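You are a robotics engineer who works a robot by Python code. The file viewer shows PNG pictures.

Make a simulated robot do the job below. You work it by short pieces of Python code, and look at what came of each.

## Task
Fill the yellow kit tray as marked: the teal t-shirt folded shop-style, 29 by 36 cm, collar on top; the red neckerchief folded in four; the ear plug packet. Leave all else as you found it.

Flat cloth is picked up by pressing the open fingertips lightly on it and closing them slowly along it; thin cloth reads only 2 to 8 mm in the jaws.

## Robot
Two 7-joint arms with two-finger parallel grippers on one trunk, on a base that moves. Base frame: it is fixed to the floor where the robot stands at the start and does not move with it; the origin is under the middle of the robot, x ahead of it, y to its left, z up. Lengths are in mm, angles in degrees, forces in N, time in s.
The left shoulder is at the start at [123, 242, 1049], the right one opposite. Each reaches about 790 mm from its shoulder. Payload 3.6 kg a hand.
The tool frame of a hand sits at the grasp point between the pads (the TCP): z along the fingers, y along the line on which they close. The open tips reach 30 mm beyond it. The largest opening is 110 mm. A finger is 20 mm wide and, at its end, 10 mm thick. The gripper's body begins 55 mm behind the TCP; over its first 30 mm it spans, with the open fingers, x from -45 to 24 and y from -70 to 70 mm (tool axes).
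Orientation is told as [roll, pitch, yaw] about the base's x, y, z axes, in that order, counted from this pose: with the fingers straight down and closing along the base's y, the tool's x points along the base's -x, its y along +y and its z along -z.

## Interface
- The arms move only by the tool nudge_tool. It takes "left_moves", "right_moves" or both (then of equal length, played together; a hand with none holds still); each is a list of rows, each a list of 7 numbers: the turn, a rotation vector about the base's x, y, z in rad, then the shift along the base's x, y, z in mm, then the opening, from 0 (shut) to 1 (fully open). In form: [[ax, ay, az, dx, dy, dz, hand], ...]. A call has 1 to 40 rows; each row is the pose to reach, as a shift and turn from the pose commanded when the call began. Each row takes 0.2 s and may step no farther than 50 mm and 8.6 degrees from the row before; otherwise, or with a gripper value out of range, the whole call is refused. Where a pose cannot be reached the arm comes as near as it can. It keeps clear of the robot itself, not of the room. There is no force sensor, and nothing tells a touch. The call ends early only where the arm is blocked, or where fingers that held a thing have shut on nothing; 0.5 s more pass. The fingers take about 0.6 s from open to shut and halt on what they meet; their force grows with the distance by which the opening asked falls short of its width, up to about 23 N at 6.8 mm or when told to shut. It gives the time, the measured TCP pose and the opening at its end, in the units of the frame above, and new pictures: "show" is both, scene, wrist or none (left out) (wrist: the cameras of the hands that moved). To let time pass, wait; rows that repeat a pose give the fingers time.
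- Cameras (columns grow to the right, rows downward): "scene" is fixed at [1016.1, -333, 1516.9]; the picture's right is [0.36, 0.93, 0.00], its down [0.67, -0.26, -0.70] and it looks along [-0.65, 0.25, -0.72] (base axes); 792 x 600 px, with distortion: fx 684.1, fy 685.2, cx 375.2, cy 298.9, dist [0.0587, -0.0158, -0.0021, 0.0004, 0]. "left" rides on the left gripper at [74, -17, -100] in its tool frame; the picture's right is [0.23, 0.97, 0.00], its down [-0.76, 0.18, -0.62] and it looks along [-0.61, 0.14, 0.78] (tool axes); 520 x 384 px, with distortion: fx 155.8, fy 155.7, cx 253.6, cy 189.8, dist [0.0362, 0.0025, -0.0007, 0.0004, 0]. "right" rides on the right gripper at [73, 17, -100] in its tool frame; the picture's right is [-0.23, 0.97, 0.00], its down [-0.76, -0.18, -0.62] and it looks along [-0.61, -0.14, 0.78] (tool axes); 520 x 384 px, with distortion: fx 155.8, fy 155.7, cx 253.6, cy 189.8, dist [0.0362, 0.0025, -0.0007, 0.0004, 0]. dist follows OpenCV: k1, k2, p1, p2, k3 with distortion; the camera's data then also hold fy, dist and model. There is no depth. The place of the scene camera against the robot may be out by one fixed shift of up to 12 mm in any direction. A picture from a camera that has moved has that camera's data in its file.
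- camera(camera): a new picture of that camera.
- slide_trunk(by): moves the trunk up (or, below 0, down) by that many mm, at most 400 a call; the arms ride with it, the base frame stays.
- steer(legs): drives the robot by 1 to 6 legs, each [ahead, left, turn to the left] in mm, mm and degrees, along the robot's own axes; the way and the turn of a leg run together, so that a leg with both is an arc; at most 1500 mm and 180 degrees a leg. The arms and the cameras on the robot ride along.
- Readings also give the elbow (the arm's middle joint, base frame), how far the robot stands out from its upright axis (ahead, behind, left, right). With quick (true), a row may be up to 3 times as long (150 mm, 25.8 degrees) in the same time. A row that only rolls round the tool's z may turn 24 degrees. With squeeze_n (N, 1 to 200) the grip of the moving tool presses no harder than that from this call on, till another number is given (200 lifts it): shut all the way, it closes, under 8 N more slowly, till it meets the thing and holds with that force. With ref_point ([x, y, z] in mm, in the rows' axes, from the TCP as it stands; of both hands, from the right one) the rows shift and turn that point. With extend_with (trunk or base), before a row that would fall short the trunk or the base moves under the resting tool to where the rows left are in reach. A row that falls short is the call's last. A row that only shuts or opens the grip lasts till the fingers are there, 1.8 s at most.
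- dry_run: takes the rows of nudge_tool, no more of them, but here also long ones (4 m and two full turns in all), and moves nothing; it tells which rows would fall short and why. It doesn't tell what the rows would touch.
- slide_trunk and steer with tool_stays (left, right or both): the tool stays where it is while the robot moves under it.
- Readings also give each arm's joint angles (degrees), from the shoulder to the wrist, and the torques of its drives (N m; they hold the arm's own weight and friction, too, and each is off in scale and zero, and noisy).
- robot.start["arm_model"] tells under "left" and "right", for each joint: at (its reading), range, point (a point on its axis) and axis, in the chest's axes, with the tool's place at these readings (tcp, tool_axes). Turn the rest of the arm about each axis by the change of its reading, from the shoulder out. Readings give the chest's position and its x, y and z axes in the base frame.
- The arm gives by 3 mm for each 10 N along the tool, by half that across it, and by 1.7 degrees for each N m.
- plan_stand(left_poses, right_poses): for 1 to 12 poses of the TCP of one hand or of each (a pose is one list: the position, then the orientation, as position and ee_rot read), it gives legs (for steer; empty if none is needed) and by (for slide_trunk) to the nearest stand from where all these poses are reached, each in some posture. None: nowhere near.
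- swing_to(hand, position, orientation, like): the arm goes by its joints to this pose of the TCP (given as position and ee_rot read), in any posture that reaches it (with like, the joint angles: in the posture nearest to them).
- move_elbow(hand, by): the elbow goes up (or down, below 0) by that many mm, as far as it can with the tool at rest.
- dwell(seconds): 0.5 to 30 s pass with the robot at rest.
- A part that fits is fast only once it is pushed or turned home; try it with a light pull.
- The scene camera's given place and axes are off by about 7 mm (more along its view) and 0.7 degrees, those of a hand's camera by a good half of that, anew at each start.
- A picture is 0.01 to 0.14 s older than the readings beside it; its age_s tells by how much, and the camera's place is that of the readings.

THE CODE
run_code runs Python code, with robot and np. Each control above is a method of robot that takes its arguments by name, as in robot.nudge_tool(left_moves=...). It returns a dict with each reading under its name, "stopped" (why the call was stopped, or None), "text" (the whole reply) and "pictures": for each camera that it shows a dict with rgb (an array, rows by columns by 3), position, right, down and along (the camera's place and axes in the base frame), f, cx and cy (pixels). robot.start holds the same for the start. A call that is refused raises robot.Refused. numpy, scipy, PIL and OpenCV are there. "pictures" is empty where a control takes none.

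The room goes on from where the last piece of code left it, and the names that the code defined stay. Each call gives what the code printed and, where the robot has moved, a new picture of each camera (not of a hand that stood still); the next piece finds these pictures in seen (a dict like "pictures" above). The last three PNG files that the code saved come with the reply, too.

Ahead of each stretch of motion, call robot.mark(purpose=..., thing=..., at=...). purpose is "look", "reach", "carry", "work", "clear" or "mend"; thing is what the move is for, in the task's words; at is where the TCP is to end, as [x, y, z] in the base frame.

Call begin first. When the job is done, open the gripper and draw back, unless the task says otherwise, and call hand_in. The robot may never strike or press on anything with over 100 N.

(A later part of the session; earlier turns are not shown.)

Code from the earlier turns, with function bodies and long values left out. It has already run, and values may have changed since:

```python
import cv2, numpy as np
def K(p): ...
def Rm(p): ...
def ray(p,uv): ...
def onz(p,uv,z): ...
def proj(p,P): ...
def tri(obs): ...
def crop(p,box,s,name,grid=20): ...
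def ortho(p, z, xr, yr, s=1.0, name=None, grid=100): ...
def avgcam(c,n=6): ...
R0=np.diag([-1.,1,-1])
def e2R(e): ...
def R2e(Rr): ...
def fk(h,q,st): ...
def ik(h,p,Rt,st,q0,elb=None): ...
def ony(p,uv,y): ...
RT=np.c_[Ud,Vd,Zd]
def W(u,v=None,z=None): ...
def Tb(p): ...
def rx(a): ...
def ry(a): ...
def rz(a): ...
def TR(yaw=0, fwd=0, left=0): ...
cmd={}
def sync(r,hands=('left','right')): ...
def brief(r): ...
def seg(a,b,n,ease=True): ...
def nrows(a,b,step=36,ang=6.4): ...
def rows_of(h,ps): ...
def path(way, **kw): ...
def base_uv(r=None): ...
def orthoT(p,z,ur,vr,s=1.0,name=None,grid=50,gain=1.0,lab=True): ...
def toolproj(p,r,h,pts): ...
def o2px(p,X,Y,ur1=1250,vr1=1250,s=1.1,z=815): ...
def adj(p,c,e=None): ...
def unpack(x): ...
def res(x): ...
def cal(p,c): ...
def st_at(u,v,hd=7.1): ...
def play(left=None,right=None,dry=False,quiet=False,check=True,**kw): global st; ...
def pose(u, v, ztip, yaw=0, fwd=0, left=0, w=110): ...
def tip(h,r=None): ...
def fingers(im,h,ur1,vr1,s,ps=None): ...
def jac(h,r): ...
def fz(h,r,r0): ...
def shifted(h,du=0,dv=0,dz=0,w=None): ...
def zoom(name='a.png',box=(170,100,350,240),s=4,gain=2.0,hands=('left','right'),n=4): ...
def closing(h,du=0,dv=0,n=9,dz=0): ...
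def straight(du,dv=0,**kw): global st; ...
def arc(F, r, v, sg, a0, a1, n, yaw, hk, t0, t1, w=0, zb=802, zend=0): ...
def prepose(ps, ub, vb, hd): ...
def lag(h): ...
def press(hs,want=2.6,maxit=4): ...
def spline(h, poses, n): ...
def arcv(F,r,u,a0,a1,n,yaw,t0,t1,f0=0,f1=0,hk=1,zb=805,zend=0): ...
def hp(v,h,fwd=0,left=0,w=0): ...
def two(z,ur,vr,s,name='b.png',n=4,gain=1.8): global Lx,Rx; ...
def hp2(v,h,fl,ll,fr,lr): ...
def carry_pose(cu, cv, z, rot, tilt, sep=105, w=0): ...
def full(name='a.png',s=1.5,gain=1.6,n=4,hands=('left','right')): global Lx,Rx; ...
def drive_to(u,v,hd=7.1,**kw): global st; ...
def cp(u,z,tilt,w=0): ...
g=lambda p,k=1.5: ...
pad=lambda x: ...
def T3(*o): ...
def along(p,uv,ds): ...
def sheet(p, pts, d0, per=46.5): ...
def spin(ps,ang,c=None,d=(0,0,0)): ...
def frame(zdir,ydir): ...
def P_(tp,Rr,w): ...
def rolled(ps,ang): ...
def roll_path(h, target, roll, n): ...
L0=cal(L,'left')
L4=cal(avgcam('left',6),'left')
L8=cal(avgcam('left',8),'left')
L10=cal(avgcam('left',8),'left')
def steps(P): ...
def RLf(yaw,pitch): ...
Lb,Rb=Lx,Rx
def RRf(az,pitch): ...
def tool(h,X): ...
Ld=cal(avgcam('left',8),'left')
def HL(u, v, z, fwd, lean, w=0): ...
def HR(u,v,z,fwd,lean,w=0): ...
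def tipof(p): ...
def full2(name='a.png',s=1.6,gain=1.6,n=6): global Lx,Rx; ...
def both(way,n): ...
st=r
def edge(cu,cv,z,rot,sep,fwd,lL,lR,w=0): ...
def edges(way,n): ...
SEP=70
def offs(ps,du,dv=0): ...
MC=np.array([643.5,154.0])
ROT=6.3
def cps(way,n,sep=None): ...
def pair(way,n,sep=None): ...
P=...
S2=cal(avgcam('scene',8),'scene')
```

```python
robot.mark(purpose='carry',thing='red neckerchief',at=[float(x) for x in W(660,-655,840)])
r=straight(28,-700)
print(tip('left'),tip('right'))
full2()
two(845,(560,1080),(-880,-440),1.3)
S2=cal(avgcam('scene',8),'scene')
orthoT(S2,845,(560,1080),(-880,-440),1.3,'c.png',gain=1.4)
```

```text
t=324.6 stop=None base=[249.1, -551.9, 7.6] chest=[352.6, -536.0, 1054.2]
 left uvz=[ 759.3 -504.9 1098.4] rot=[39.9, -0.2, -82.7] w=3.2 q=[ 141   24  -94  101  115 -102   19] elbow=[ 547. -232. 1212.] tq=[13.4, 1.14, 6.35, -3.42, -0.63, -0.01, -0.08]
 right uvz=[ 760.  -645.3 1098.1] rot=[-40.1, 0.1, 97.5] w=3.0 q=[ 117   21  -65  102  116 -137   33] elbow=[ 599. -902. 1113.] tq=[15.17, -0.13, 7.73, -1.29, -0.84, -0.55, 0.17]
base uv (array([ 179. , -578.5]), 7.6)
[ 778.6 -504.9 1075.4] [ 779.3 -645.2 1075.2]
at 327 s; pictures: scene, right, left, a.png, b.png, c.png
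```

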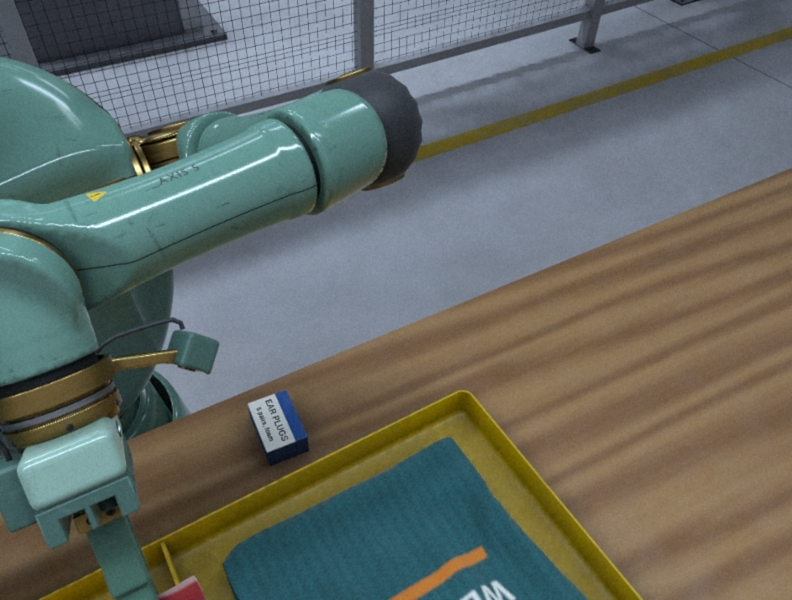

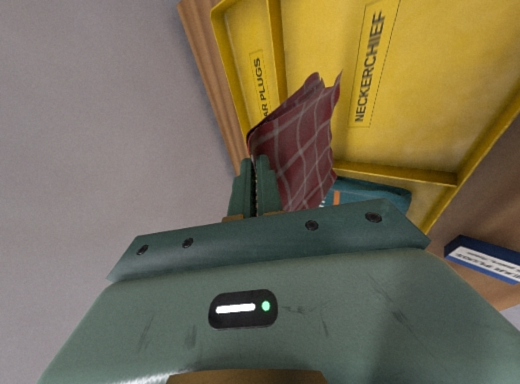

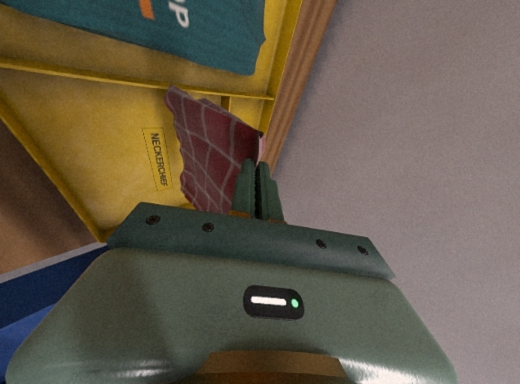

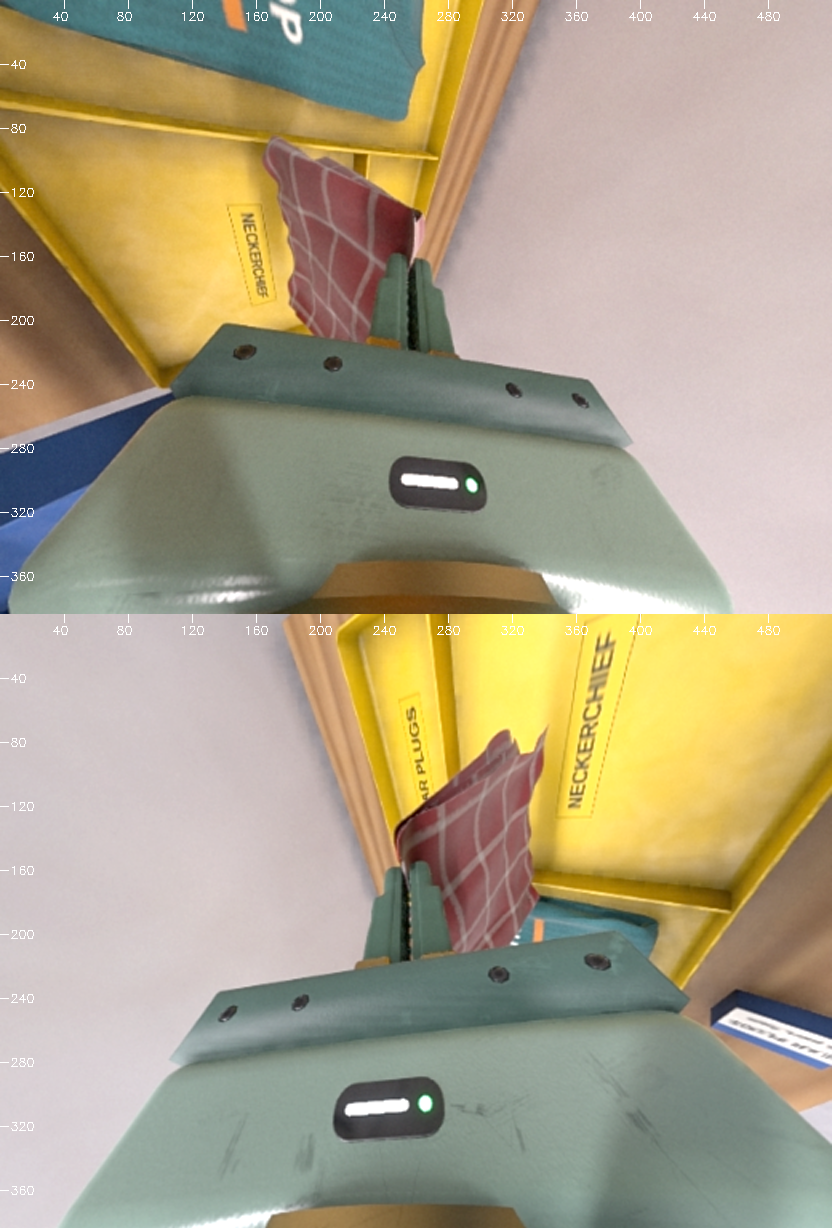

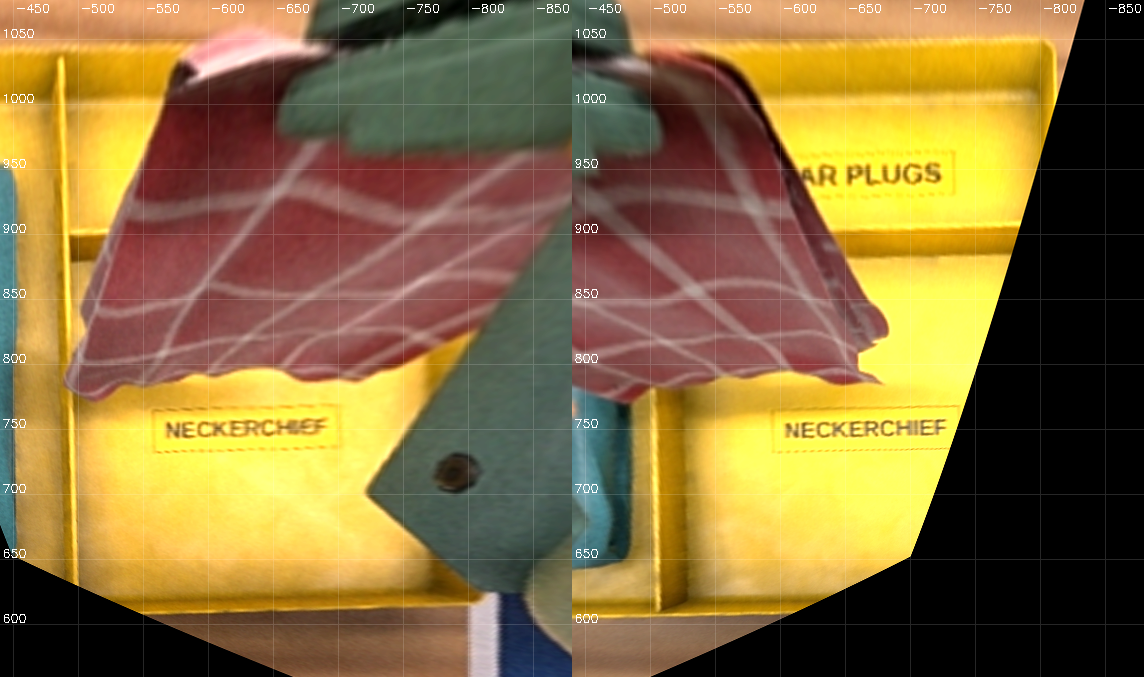

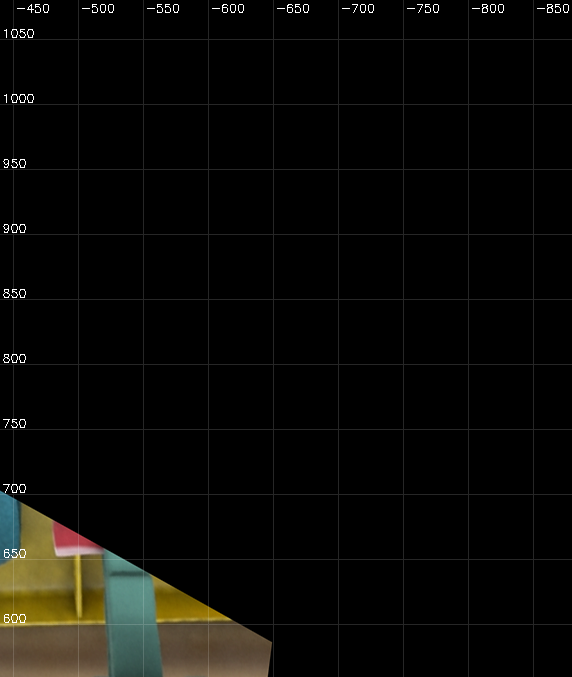

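```python
VB=-651; RB=91.0
c0=(779,-575,1075,90.4,40)
for te in (38,30,24):
    way=[c0,(880,-635,1072,RB,48),(932,VB+3,1045,RB,50),(922,VB+3,1008,RB,50),(820,VB+1,945,RB,45),(735,VB,885,RB,(45+te)/2),(692,VB-1,842,RB,te),(670,VB-1,818,RB,te)]
    P=pair(way,30); print(te,steps([cmd['left']]+P['left']),end=' '); play(**P,dry=True)
for h in('left','right'):
    q=np.array(st[h+'_joint angles'],float)
    for i,p in enumerate(P[h]):
        q,e,el=ik(h,p[0],p[1],st,q)
        if i%6==5: print(h,q.round(),round(e,1),Tb(el).round())
```

```text
38 (np.float64(22.966266770825086), np.float64(1.2277558796234072)) every row is in reach
30 (np.float64(22.958394993738217), np.float64(2.6309054563358765)) every row is in reach
24 (np.float64(22.955251323431487), np.float64(3.683267638870247)) every row is in reach
left [135.  12. -95.  84. 101. -96.  14.] 0.0 [ 577. -294. 1191.]
left [125.   4. -97.  67.  87. -84.   5.] 0.0 [ 599. -339. 1143.]
left [ 126.   10. -103.   96.   90.  -92.   30.] 0.0 [ 597. -305. 1146.]
left [ 125.   10. -105.  109.   98.  -94.   42.] 0.0 [ 598. -304. 1141.]
left [ 120.    9. -108.  114.  100.  -92.   47.] 0.0 [ 606. -311. 1113.]
right [ 106.   23.  -55.   96.   94. -129.   10.] 0.0 [ 601. -915. 1060.]
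right [  98.   23.  -54.   86.   72. -107.  -11.] 0.0 [ 600. -915. 1018.]
right [  89.   33.  -58.  113.   81. -120.   11.] 0.0 [ 571. -966.  980.]
right [  87.   39.  -65.  127.   96. -127.   29.] 0.0 [ 553. -993.  975.]
right [  82.   42.  -70.  133.   99. -127.   35.] 0.0 [  538. -1002.   954.]
at 327 s; pictures: scene
```

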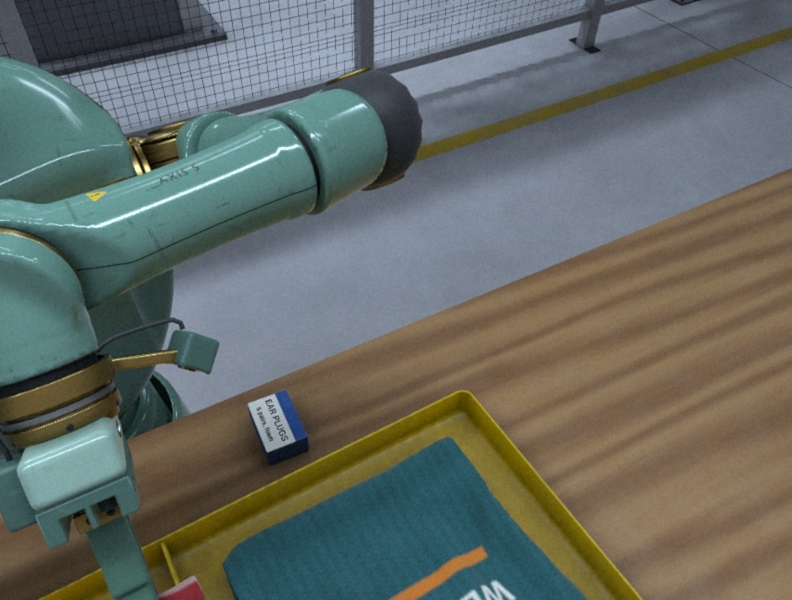

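```python
T3((Ld,(326,123)),(L0,(222.5,126)),(L4,(221,143.3)),(L10,(276,110)) ) if False else None
T3((Ld,(326,123)),(L0,(222.5,126)),(L4,(221,143.3)),(L8,(221,132.5)))
for z in (750,800,850,900): print(z,Tb(onz(L0,(293,153.5),z)),Tb(onz(L0,(222.5,126),z)),Tb(onz(Ld,(326,123),z)))
```

```text
[ 900.8 -324.5 1084.1] 7.9
750 [  586.2 -1155.7   750. ] [ 1345.4 -1186.2   750. ] [ 1323.9 -1168.5   750. ]
800 [  587.6 -1022.4   800. ] [ 1277.1 -1050.1   800. ] [ 1263.2 -1054.3   800. ]
850 [ 589.  -889.1  850. ] [1208.8 -914.   850. ] [1202.5 -940.1  850. ]
900 [ 590.4 -755.8  900. ] [1140.5 -777.9  900. ] [1141.8 -825.9  900. ]
at 327 s; pictures: none, as the robot has not moved
```

```python
r=robot.move_elbow(hand='right',by=90); st=r; brief(r)
te=37
way=[c0,(880,-635,1072,RB,48),(932,VB+3,1045,RB,50),(922,VB+3,1008,RB,50),(820,VB+1,945,RB,45),(735,VB,885,RB,(45+te)/2),(692,VB-1,842,RB,te),(670,VB-1,818,RB,te)]
P=pair(way,30); print([tipof(p).round() for p in P['left'][17:24]])
play(**P,dry=True)
play(**{h:P[h][:20] for h in P})
full2()
```

```text
t=327.9 stop=None base=[249.1, -551.9, 7.6] chest=[352.8, -536.5, 1055.0]
 left uvz=[ 759.9 -505.8 1097.7] rot=[39.8, -0.2, -82.8] w=3.2 q=[ 140   24  -94  102  114 -102   19] elbow=[ 547. -232. 1212.] tq=[13.86, 0.79, 6.21, -3.62, -0.54, -0.13, -0.1]
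 right uvz=[ 760.3 -646.4 1097.8] rot=[-40.1, 0.0, 97.4] w=3.0 q=[ 139   25  -93  102  114 -104   20] elbow=[ 554. -922. 1206.] tq=[13.64, 0.78, 8.13, -3.07, -0.8, -0.46, 0.11]
[array([ 824., -580.,  948.]), array([ 806., -580.,  937.]), array([ 789., -580.,  925.]), array([ 772., -581.,  914.]), array([ 757., -581.,  903.]), array([ 742., -581.,  892.]), array([ 728., -581.,  880.])]
every row is in reach
t=332.9 stop=None base=[249.1, -551.9, 7.6] chest=[352.8, -536.4, 1054.6]
 left uvz=[ 768.1 -581.3  947. ] rot=[43.9, -0.1, -82.2] w=3.2 q=[ 125   11 -103  103   90  -96   37] elbow=[ 598. -301. 1140.] tq=[15.31, 1.81, 6.59, -2.28, -0.54, -0.22, -0.15]
 right uvz=[ 770.3 -721.3  946.3] rot=[-43.8, -0.2, 98.0] w=3.0 q=[118  42 -96 121  83 -95  22] elbow=[  554. -1000.  1097.] tq=[14.19, -1.16, 8.48, -1.04, -0.84, -0.43, 0.06]
at 333 s; pictures: scene, right, left, a.png
```

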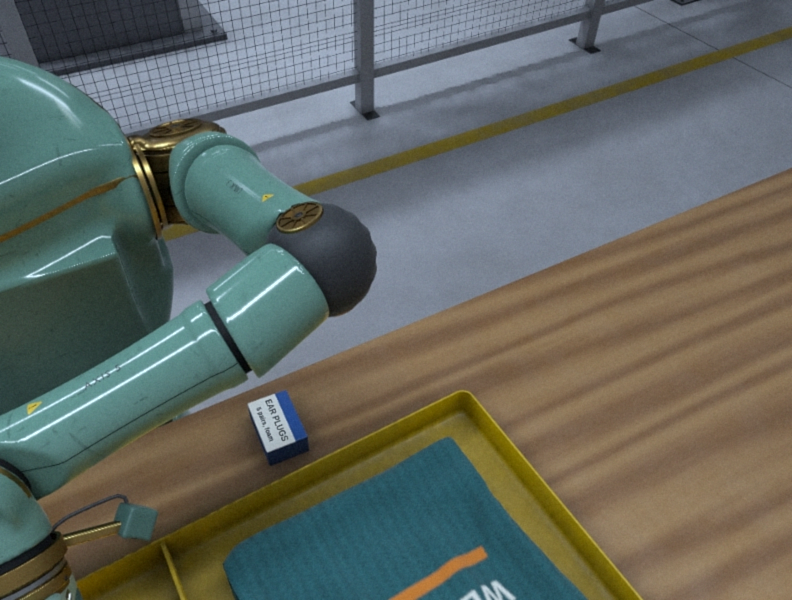

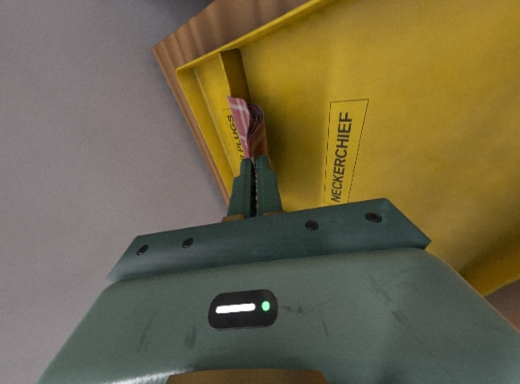

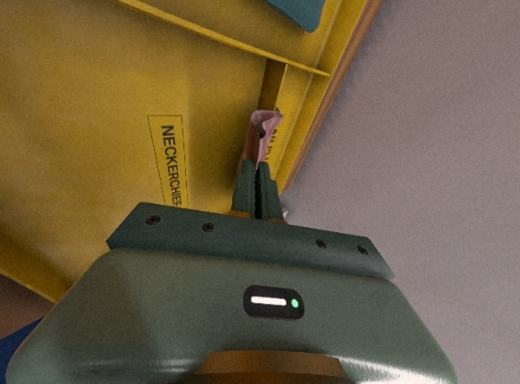

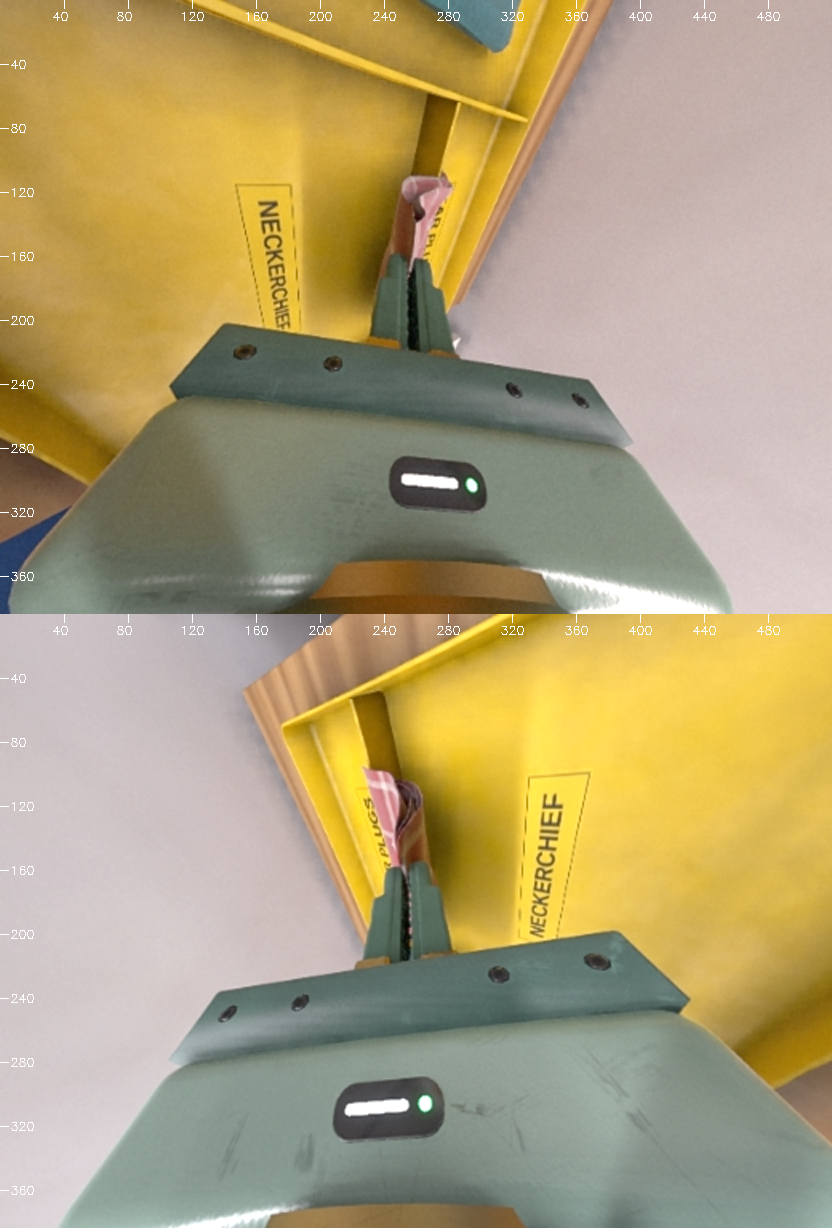

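```python
play(**{h:P[h][20:] for h in P})
full(s=2)
two(805,(580,930),(-840,-470),1.6)
```

```text
t=335.4 stop=None base=[249.1, -551.9, 7.6] chest=[352.9, -536.4, 1054.1]
 left uvz=[ 650.2 -583.1  842.3] rot=[37.1, 0.2, -82.0] w=3.2 q=[ 121    5 -112  121   89 -100   64] elbow=[ 606. -332. 1114.] tq=[12.93, 1.57, 6.33, -1.06, -0.32, -0.27, -0.08]
 right uvz=[ 652.8 -722.5  842. ] rot=[-37.1, -0.2, 98.1] w=3.0 q=[ 111   43 -107  141   76 -103   46] elbow=[  554. -1007.  1056.] tq=[11.87, -0.86, 7.24, 0.42, -0.76, -0.45, 0.09]
at 335 s; pictures: scene, right, left, a.png, b.png
```

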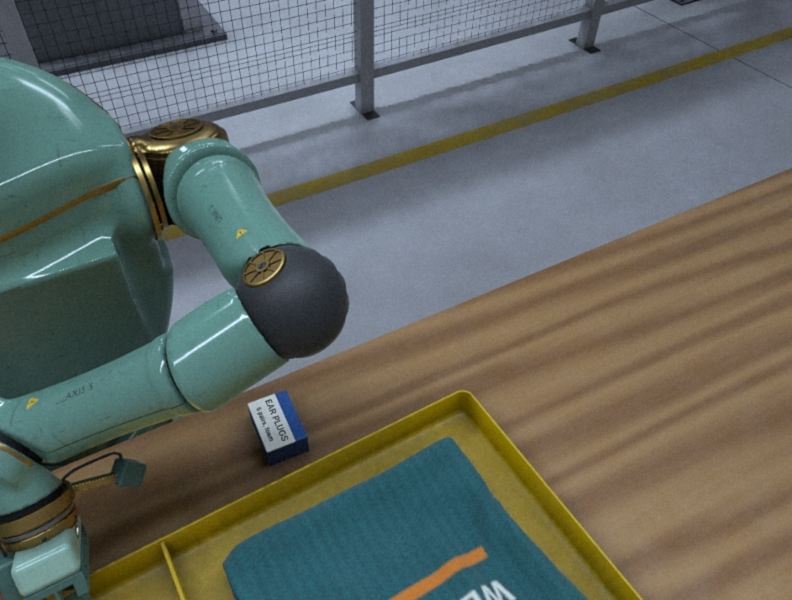

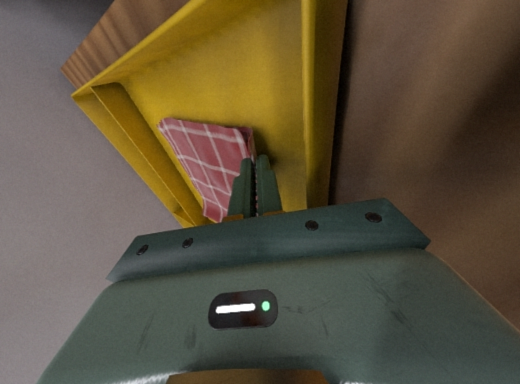

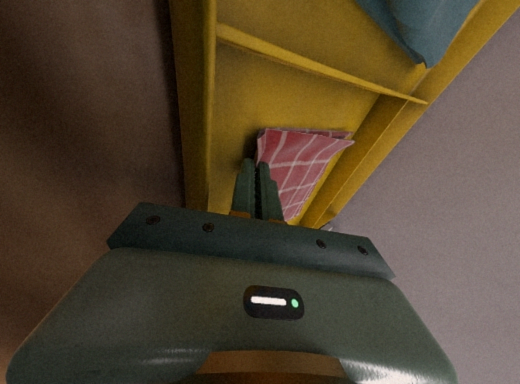

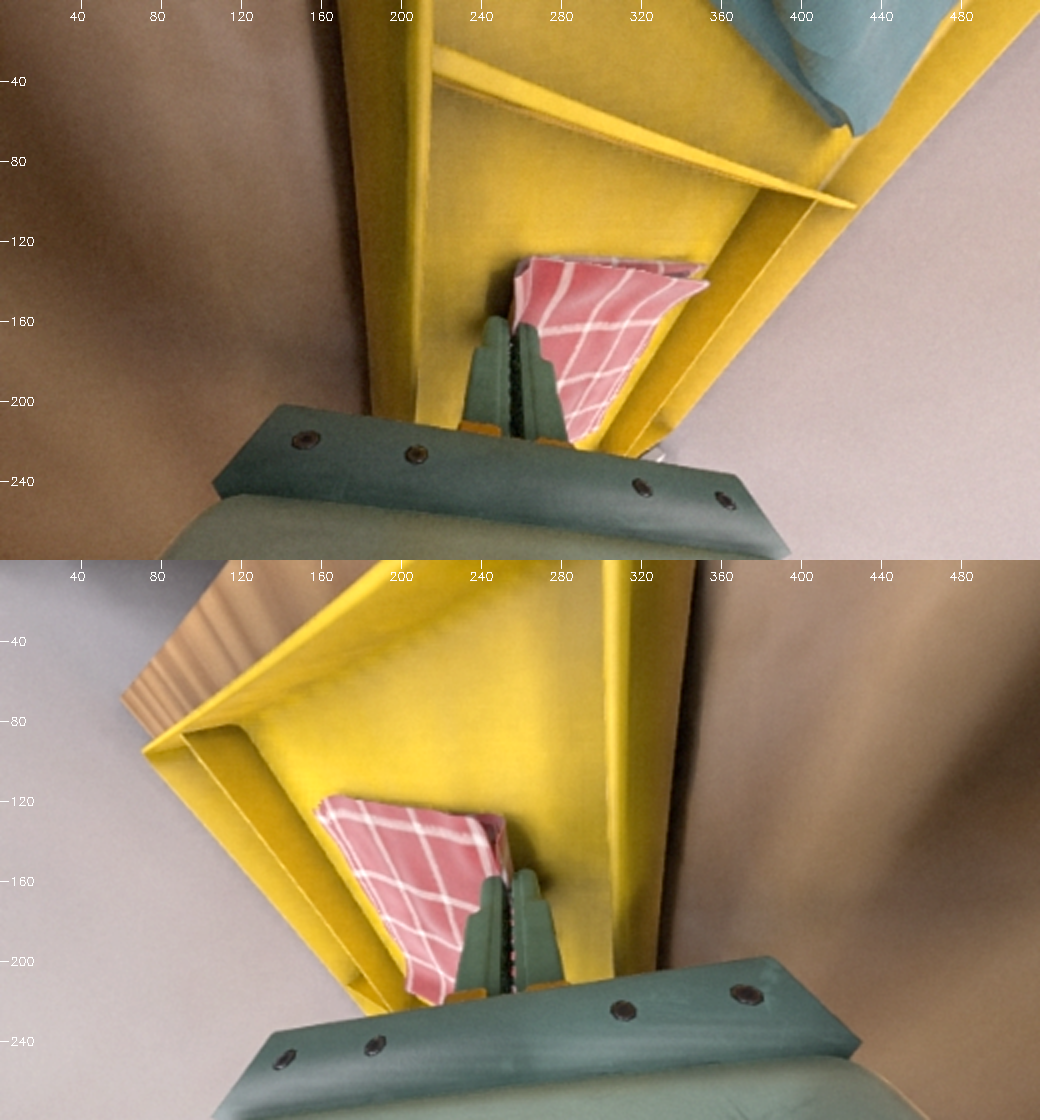

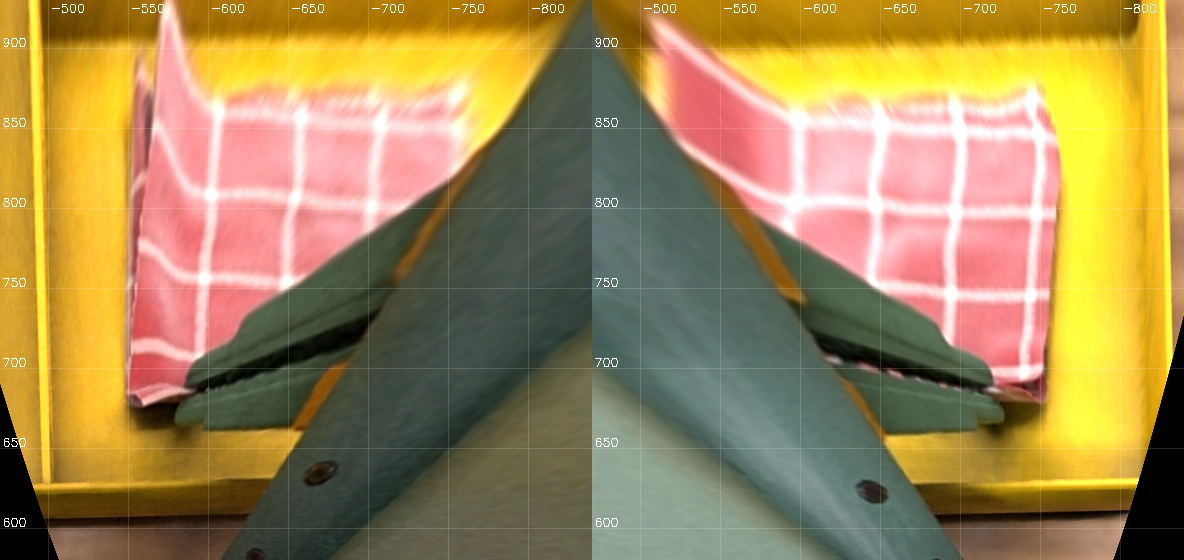

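```python
a=carry_pose(668,VB-1,815.5,RB,39,SEP,0)
b=carry_pose(668+6*np.cos(np.radians(39)),VB-1,815.5+6*np.sin(np.radians(39)),RB,39,SEP,16)
c=carry_pose(650,VB-1,842,RB,35,SEP,16)
d=carry_pose(690,VB-1,935,RB,20,SEP+15,16)
robot.mark(purpose='clear',thing='red neckerchief',at=[float(x) for x in d['left'][0]])
P={h:[a[h],b[h],b[h]]+seg(b[h],c[h],3)+seg(c[h],d[h],5) for h in('left','right')}
play(**P)
full(s=2)
two(806,(580,930),(-840,-470),1.6)
```

```text
t=338.0 stop=None base=[249.1, -551.9, 7.6] chest=[352.9, -536.3, 1054.1]
 left uvz=[ 678.3 -568.   963.9] rot=[19.8, -0.1, -81.9] w=16.2 q=[ 130   14  -97  108  123 -100   34] elbow=[ 584. -282. 1169.] tq=[13.9, 1.58, 6.19, -2.66, -0.33, -0.04, -0.03]
 right uvz=[ 680.7 -738.2  963.6] rot=[-19.8, -0.1, 98.0] w=15.9 q=[ 129   45  -96  124  121 -103   20] elbow=[  530. -1016.  1135.] tq=[12.84, -1.7, 7.62, -1.46, -0.67, -0.34, 0.19]
at 338 s; pictures: scene, right, left, a.png, b.png
```

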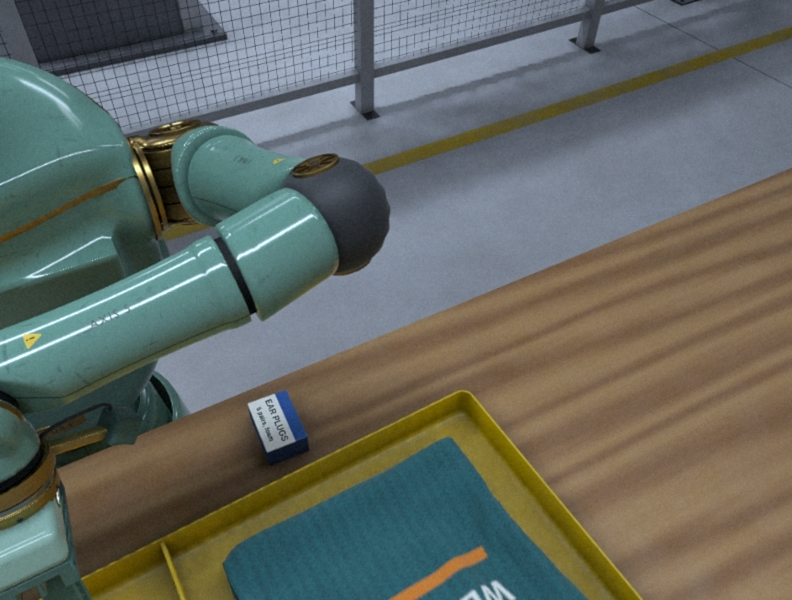

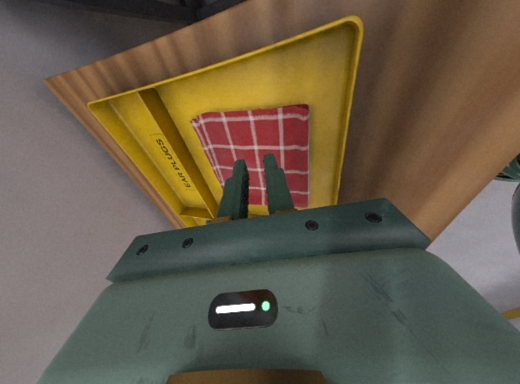

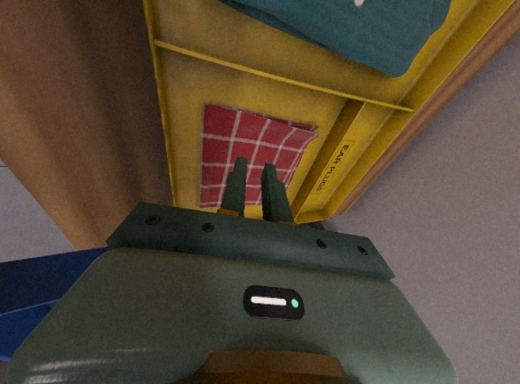

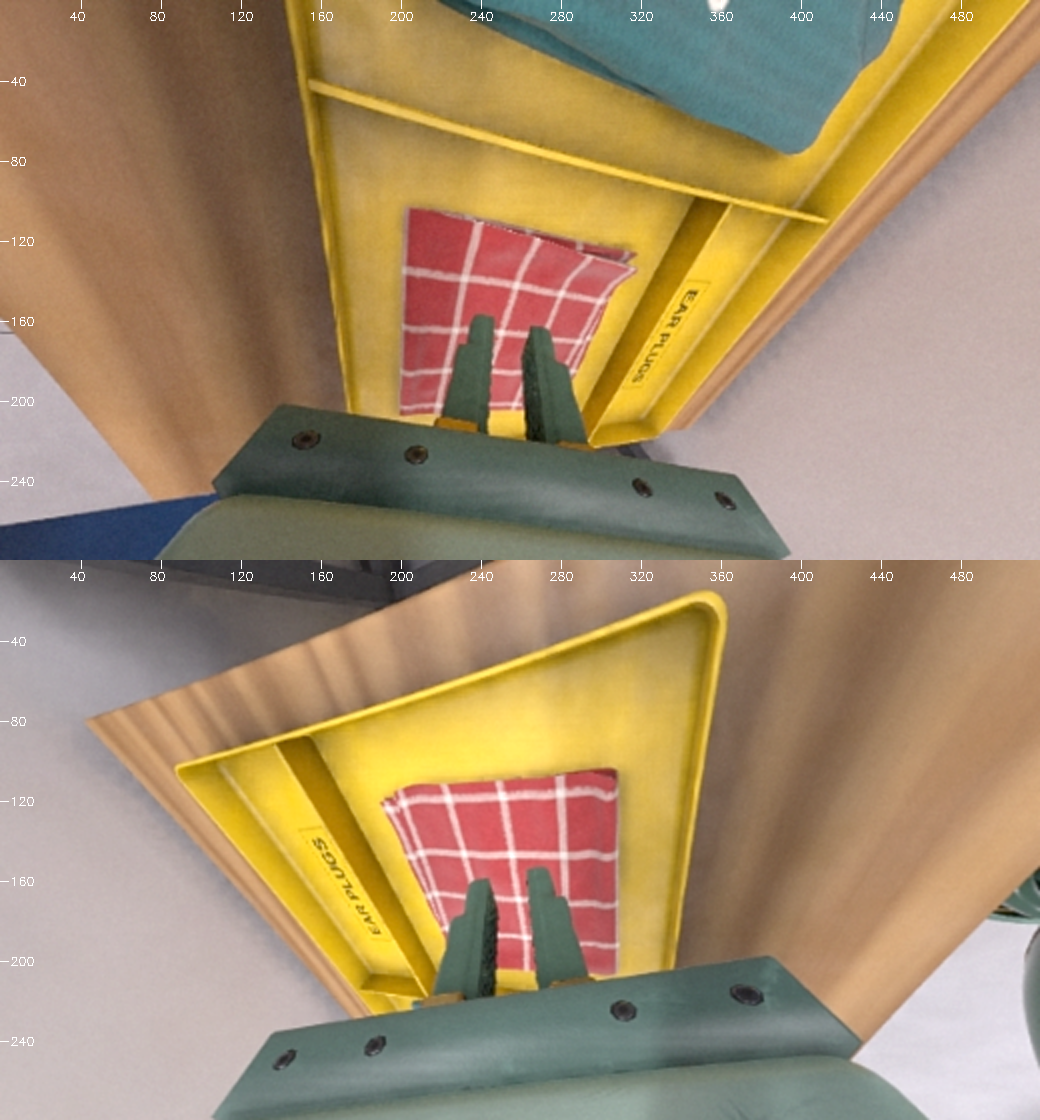

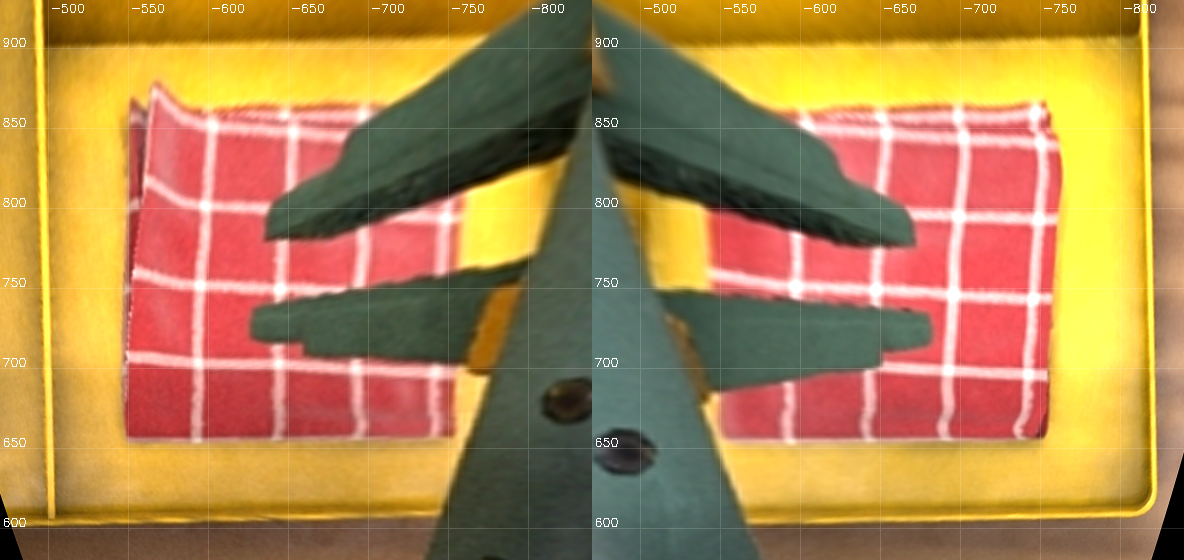

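```python
S3=cal(avgcam('scene',12),'scene')
crop(g(S3,1.4),(235,380,325,475),9,'a.png',10)
orthoT(S3,832,(450,600),(-420,-270),5,'b.png',grid=10,gain=1.3)
Lrest=pose(600,-150,1020,-60,20,-10,60)
for f in (15,20,28):
    R_=[pose(620,-560,940,45,f,0,60),pose(505,-343,890,-3,f,0,80),pose(518,-343,808,-3,f,0,80),pose(518,-343,910,-3,f,0,50),pose(800,-560,920,0,f,0,50),pose(975,-652,900,1,f,0,50),pose(978,-652,811,1,f,0,50)]
    L_=[pose(700,-330,1000,-70,20,-5,30)]+[Lrest]*6
    print('R',f,end=' '); play(left=L_,right=R_,dry=True)
for f in (-10,0,15):
    L_=[pose(620,-420,940,-45,f,0,60),pose(505,-343,890,-3,f,0,80),pose(518,-343,808,-3,f,0,80),pose(518,-343,910,-3,f,0,50),pose(800,-560,920,0,f,0,50),pose(965,-620,900,1,f,0,50),pose(965,-620,811,1,f,0,50)]
    R_=[pose(650,-850,1020,70,20,5,30)]*7
    print('L',f,end=' '); play(left=L_,right=R_,dry=True)
```

```text
R 15 right hand would fall short: row 2, 3, 4, 5, 6, 7 (row 2: joint 2 at its end (1 is at the shoulder); short by 55.0 mm and 10.0 degrees; the last pose is in reach with the trunk moved by -100.0 mm; with extend_with the robot looks for a place from which the rows are in reach)
R 20 right hand would fall short: row 2, 3, 4, 5, 6, 7 (row 2: joint 2 at its end (1 is at the shoulder); short by 61.0 mm and 12.0 degrees; the last pose is in reach with the trunk moved by -50.0 mm; with extend_with the robot looks for a place from which the rows are in reach)
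R 28 right hand would fall short: row 2, 3, 4, 5 (row 2: joint 2 at its end (1 is at the shoulder); short by 73.0 mm and 14.0 degrees; another posture of the arm reaches the last pose; with extend_with the robot looks for a place from which the rows are in reach)
L -10 left hand would fall short: row 6, 7 (row 6: the arm is stretched; short by 163.0 mm and 1.0 degrees; no clear posture reaches the last pose from here; it does with the base 200.0 mm ahead and 0.0 to the left and the trunk moved by -150.0; with extend_with the robot looks for a place from which the rows are in reach)
L 0 left hand would fall short: row 2, 3, 4, 6, 7 (row 2: joint 4 at its end (1 is at the shoulder); short by 33.0 mm and 9.0 degrees; no clear posture reaches the last pose from here; it does with the base 200.0 mm ahead and 0.0 to the left; with extend_with the robot looks for a place from which the rows are in reach)
L 15 left hand would fall short: row 2, 3, 4, 5, 6, 7 (row 2: joint 4 at its end (1 is at the shoulder); short by 92.0 mm and 26.0 degrees; no clear posture reaches the last pose from here; it does with the base 100.0 mm ahead and 0.0 to the left and the trunk moved by -150.0; with extend_with the robot looks for a place from which the rows are in reach)
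at 338 s; pictures: scene, a.png, b.png
```

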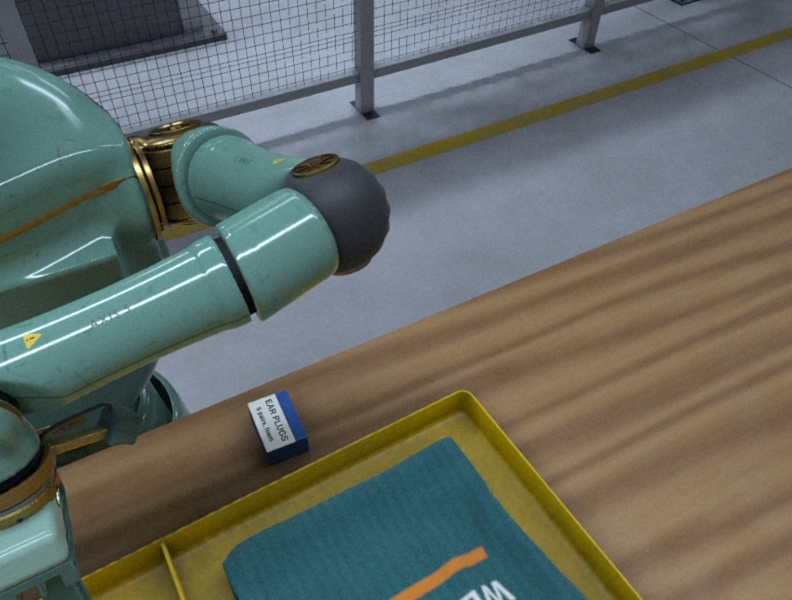

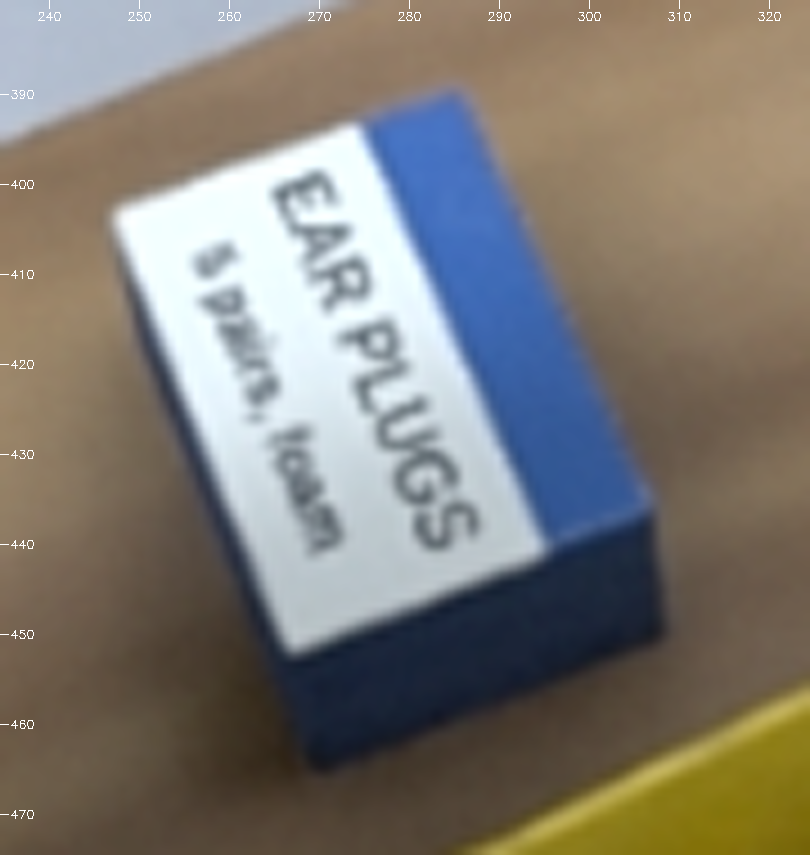

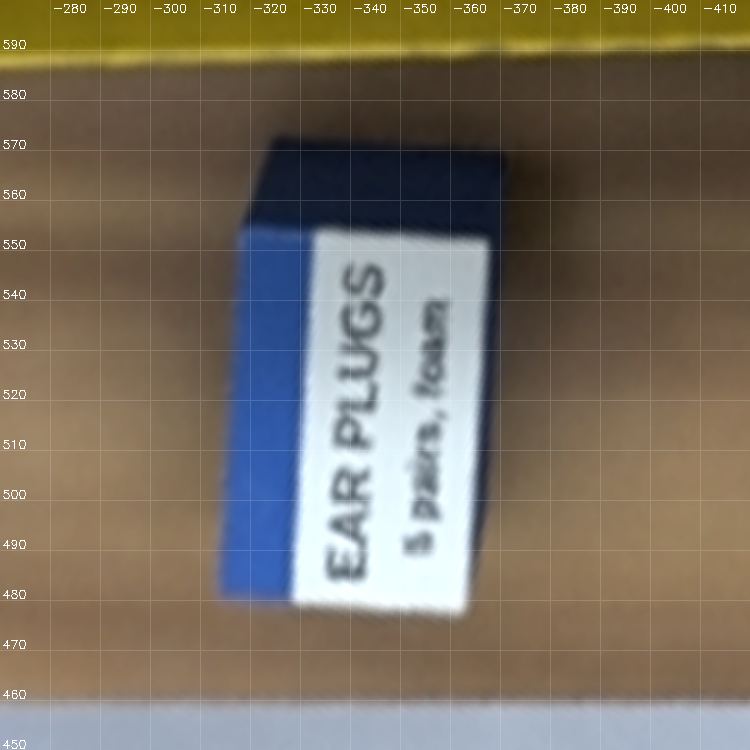

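```python
PK=np.array([516,-340.5])
def G(u,v,z,az,tilt,w,flip=0):
    # fingers tilted by 'tilt' toward azimuth az; closing line horizontal
    Rr=RT@rz(az)@ry(-tilt)@rz(flip)@R0; return (W(u,v,z)-30*Rr[:,2],Rr,w/110.)
R_=[pose(650,-850,1020,70,20,5,30)]*8
for flip in (0,180):
  for (a0,a1) in ((-93.3,-10),(-93.3,0)):
    for t in (22,30):
        L_=[pose(700,-480,950,-90,10,-10,60),G(560,-350,920,a0,t,90,flip),G(*PK,808,a0,t,90,flip),G(*PK,900,a0,t,75,flip),G(700,-450,920,(a0+a1)/2,t,75,flip),G(850,-570,915,a1-10,t,75,flip),G(972,-650,890,a1,t,75,flip),G(972,-650,811,a1,t,75,flip)]
        print(flip,a0,a1,t,end=' '); play(left=L_,right=R_,dry=True)
print(Tb(cmd['left'][1][:,0]),Tb(G(0,0,0,-93,22,0,0)[1][:,0]))
```

```text
0 -93.3 -10 22 left hand would fall short: row 3, 4, 7, 8 (row 3: joint 4 at its end (1 is at the shoulder); short by 27.0 mm and 0.0 degrees; no clear posture reaches the last pose from here; it does with the base 100.0 mm ahead and 0.0 to the left and the trunk moved by -150.0; with extend_with the robot looks for a place from which the rows are in reach)
0 -93.3 -10 30 left hand would fall short: row 7, 8 (row 7: joint 2 at its end (1 is at the shoulder); short by 34.0 mm and 2.0 degrees; the last pose is in reach with the trunk moved by -100.0 mm; with extend_with the robot looks for a place from which the rows are in reach)
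0 -93.3 0 22 left hand would fall short: row 3, 4, 7, 8 (row 3: joint 4 at its end (1 is at the shoulder); short by 27.0 mm and 0.0 degrees; no clear posture reaches the last pose from here; it does with the base 100.0 mm ahead and 0.0 to the left and the trunk moved by -150.0; with extend_with the robot looks for a place from which the rows are in reach)
0 -93.3 0 30 left hand would fall short: row 7, 8 (row 7: the arm is stretched; short by 42.0 mm and 3.0 degrees; the last pose is in reach with the trunk moved by -150.0 mm; with extend_with the robot looks for a place from which the rows are in reach)
180 -93.3 -10 22 left hand would fall short: row 3, 4, 7, 8 (row 3: joint 4 at its end (1 is at the shoulder); short by 27.0 mm and 0.0 degrees; no clear posture reaches the last pose from here; it does with the base 100.0 mm ahead and 0.0 to the left and the trunk moved by -150.0; with extend_with the robot looks for a place from which the rows are in reach)
180 -93.3 -10 30 left hand would fall short: row 7, 8 (row 7: joint 2 at its end (1 is at the shoulder); short by 34.0 mm and 2.0 degrees; the last pose is in reach with the trunk moved by -100.0 mm; with extend_with the robot looks for a place from which the rows are in reach)
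180 -93.3 0 22 left hand would fall short: row 3, 4, 7, 8 (row 3: joint 4 at its end (1 is at the shoulder); short by 27.0 mm and 0.0 degrees; no clear posture reaches the last pose from here; it does with the base 100.0 mm ahead and 0.0 to the left and the trunk moved by -150.0; with extend_with the robot looks for a place from which the rows are in reach)
180 -93.3 0 30 left hand would fall short: row 7, 8 (row 7: joint 2 at its end (1 is at the shoulder); short by 42.0 mm and 3.0 degrees; the last pose is in reach with the trunk moved by -150.0 mm; with extend_with the robot looks for a place from which the rows are in reach)
[-0.  1. -0.] [ 0.   0.9 -0.4]
at 338 s; pictures: scene
```

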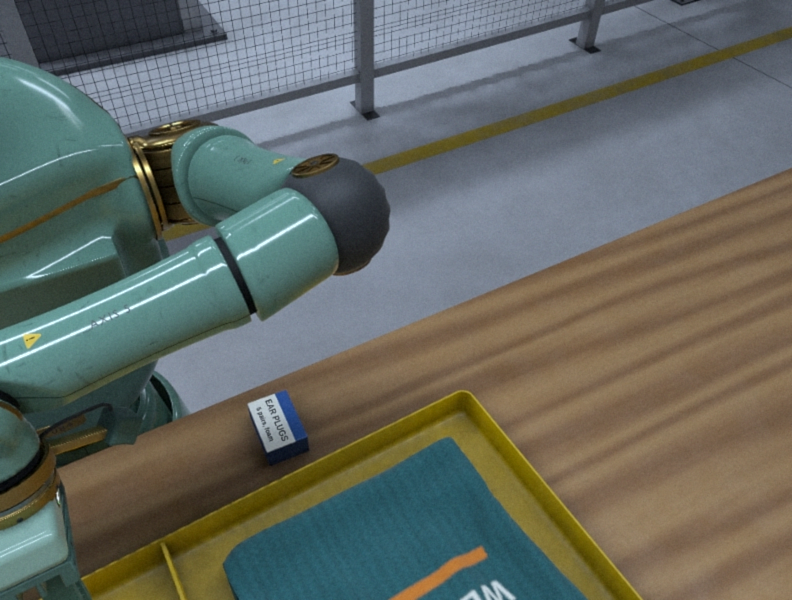

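```python
for flip in (0,):
  for (a1,pu,pv) in ((1,972,-650),(1,968,-630),(-8,970,-650)):
    for t in (38,44):
        a0=-93.3
        L_=[pose(700,-480,950,-90,10,-10,60),G(540,-330,900,a0,t,90,flip),G(*PK,808,a0,t,90,flip),G(*PK,900,a0,t,75,flip),G(700,-450,920,(a0+a1)/2,t,75,flip),G(850,-570,915,a1-10,t,75,flip),G(pu,pv,880,a1,t,75,flip),G(pu+8,pv,813,a1,t,75,flip)]
        print(flip,a1,pu,pv,t,end=' '); play(left=L_,right=R_,dry=True)
        q=np.array(st['left_joint angles'],float); o=[]
        for p in L_:
            q,e,el=ik('left',p[0],p[1],st,q); o.append(Tb(el).round())
        print('   ',q.round(),o[2],o[-1])
```

```text
0 1 972 -650 38 left hand would fall short: row 7, 8 (row 7: joint 2 at its end (1 is at the shoulder); short by 20.0 mm and 1.0 degrees; the last pose is in reach with the trunk moved by -100.0 mm; with extend_with the robot looks for a place from which the rows are in reach)
    [100. -23. -90.  15.  75. -63.  66.] [ 308.  -21. 1040.] [ 575. -481. 1015.]
0 1 972 -650 44 left hand would fall short: row 7, 8 (row 7: joint 2 at its end (1 is at the shoulder); short by 6.0 mm and 0.0 degrees; the last pose is in reach with the trunk moved by -50.0 mm; with extend_with the robot looks for a place from which the rows are in reach)
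    [ 98. -23. -90.  17.  66. -60.  71.] [ 299.  -21. 1037.] [ 574. -481. 1007.]
0 1 968 -630 38 left hand would fall short: row 7, 8 (row 7: joint 2 at its end (1 is at the shoulder); short by 7.0 mm and 0.0 degrees; the last pose is in reach with the trunk moved by -50.0 mm; with extend_with the robot looks for a place from which the rows are in reach)
    [100. -23. -90.  13.  76. -63.  63.] [ 308.  -21. 1040.] [ 575. -481. 1016.]
0 1 968 -630 44 left hand would fall short: row 8 (row 8: joint 2 at its end (1 is at the shoulder); short by 12.0 mm and 0.0 degrees; the last pose is in reach with the trunk moved by -150.0 mm; with extend_with the robot looks for a place from which the rows are in reach)
    [ 98. -23. -90.  14.  67. -59.  68.] [ 299.  -21. 1037.] [ 574. -481. 1008.]
0 -8 970 -650 38 left hand would fall short: row 7, 8 (row 7: joint 2 at its end (1 is at the shoulder); short by 9.0 mm and 1.0 degrees; the last pose is in reach with the trunk moved by -50.0 mm; with extend_with the robot looks for a place from which the rows are in reach)
    [100. -23. -90.  12.  80. -58.  51.] [ 308.  -21. 1040.] [ 575. -481. 1016.]
0 -8 970 -650 44 left hand would fall short: row 8 (row 8: joint 2 at its end (1 is at the shoulder); short by 16.0 mm and 0.0 degrees; the last pose is in reach with the trunk moved by -150.0 mm; with extend_with the robot looks for a place from which the rows are in reach)
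    [ 98. -23. -90.  13.  72. -53.  55.] [ 299.  -21. 1037.] [ 574. -481. 1008.]
at 338 s; pictures: scene
```

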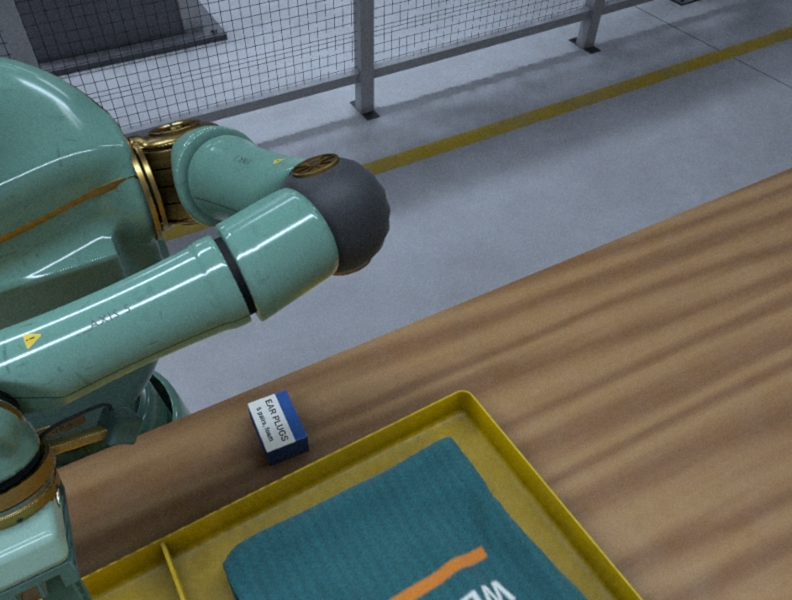

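```python
pat=pose(843,-563,811,-89,14,0,0)
Lp=spline('left',[pose(800,-563,890,-89,16,0,4),pose(840,-563,840,-89,14,0,0),pat],10)
Lp+=[pat]+seg(pat,pose(838,-563,870,-89,14,0,0),3)
Rrest=pose(600,-830,1010,85,22,5,60)
Rp=seg(cmd['right'],Rrest,9)
robot.mark(purpose='work',thing='red neckerchief',at=[float(x) for x in pat[0]])
print(steps([cmd['left']]+Lp))
play(left=Lp,right=Rp)
full(s=2)
two(806,(580,930),(-840,-470),1.6)
```

```text
(np.float64(26.48290677356), np.float64(0.8454859692262352))
t=341.3 stop=None base=[249.1, -551.9, 7.6] chest=[352.9, -536.5, 1054.1]
 left uvz=[ 830.9 -563.7  899. ] rot=[14.1, -0.1, -82.0] w=0.0 q=[ 113    6  -93   65  115 -100    2] elbow=[ 612. -331. 1080.] tq=[17.67, 0.02, 6.23, -1.35, -0.05, 0.02, -0.1]
 right uvz=[ 588.8 -833.1 1037.7] rot=[-21.2, -7.0, 92.3] w=59.9 q=[ 145   71  -90  138  143 -112   22] elbow=[  408. -1102.  1128.] tq=[8.01, -4.57, 6.26, -3.09, -0.54, -0.26, 0.16]
at 341 s; pictures: scene, right, left, a.png, b.png
```

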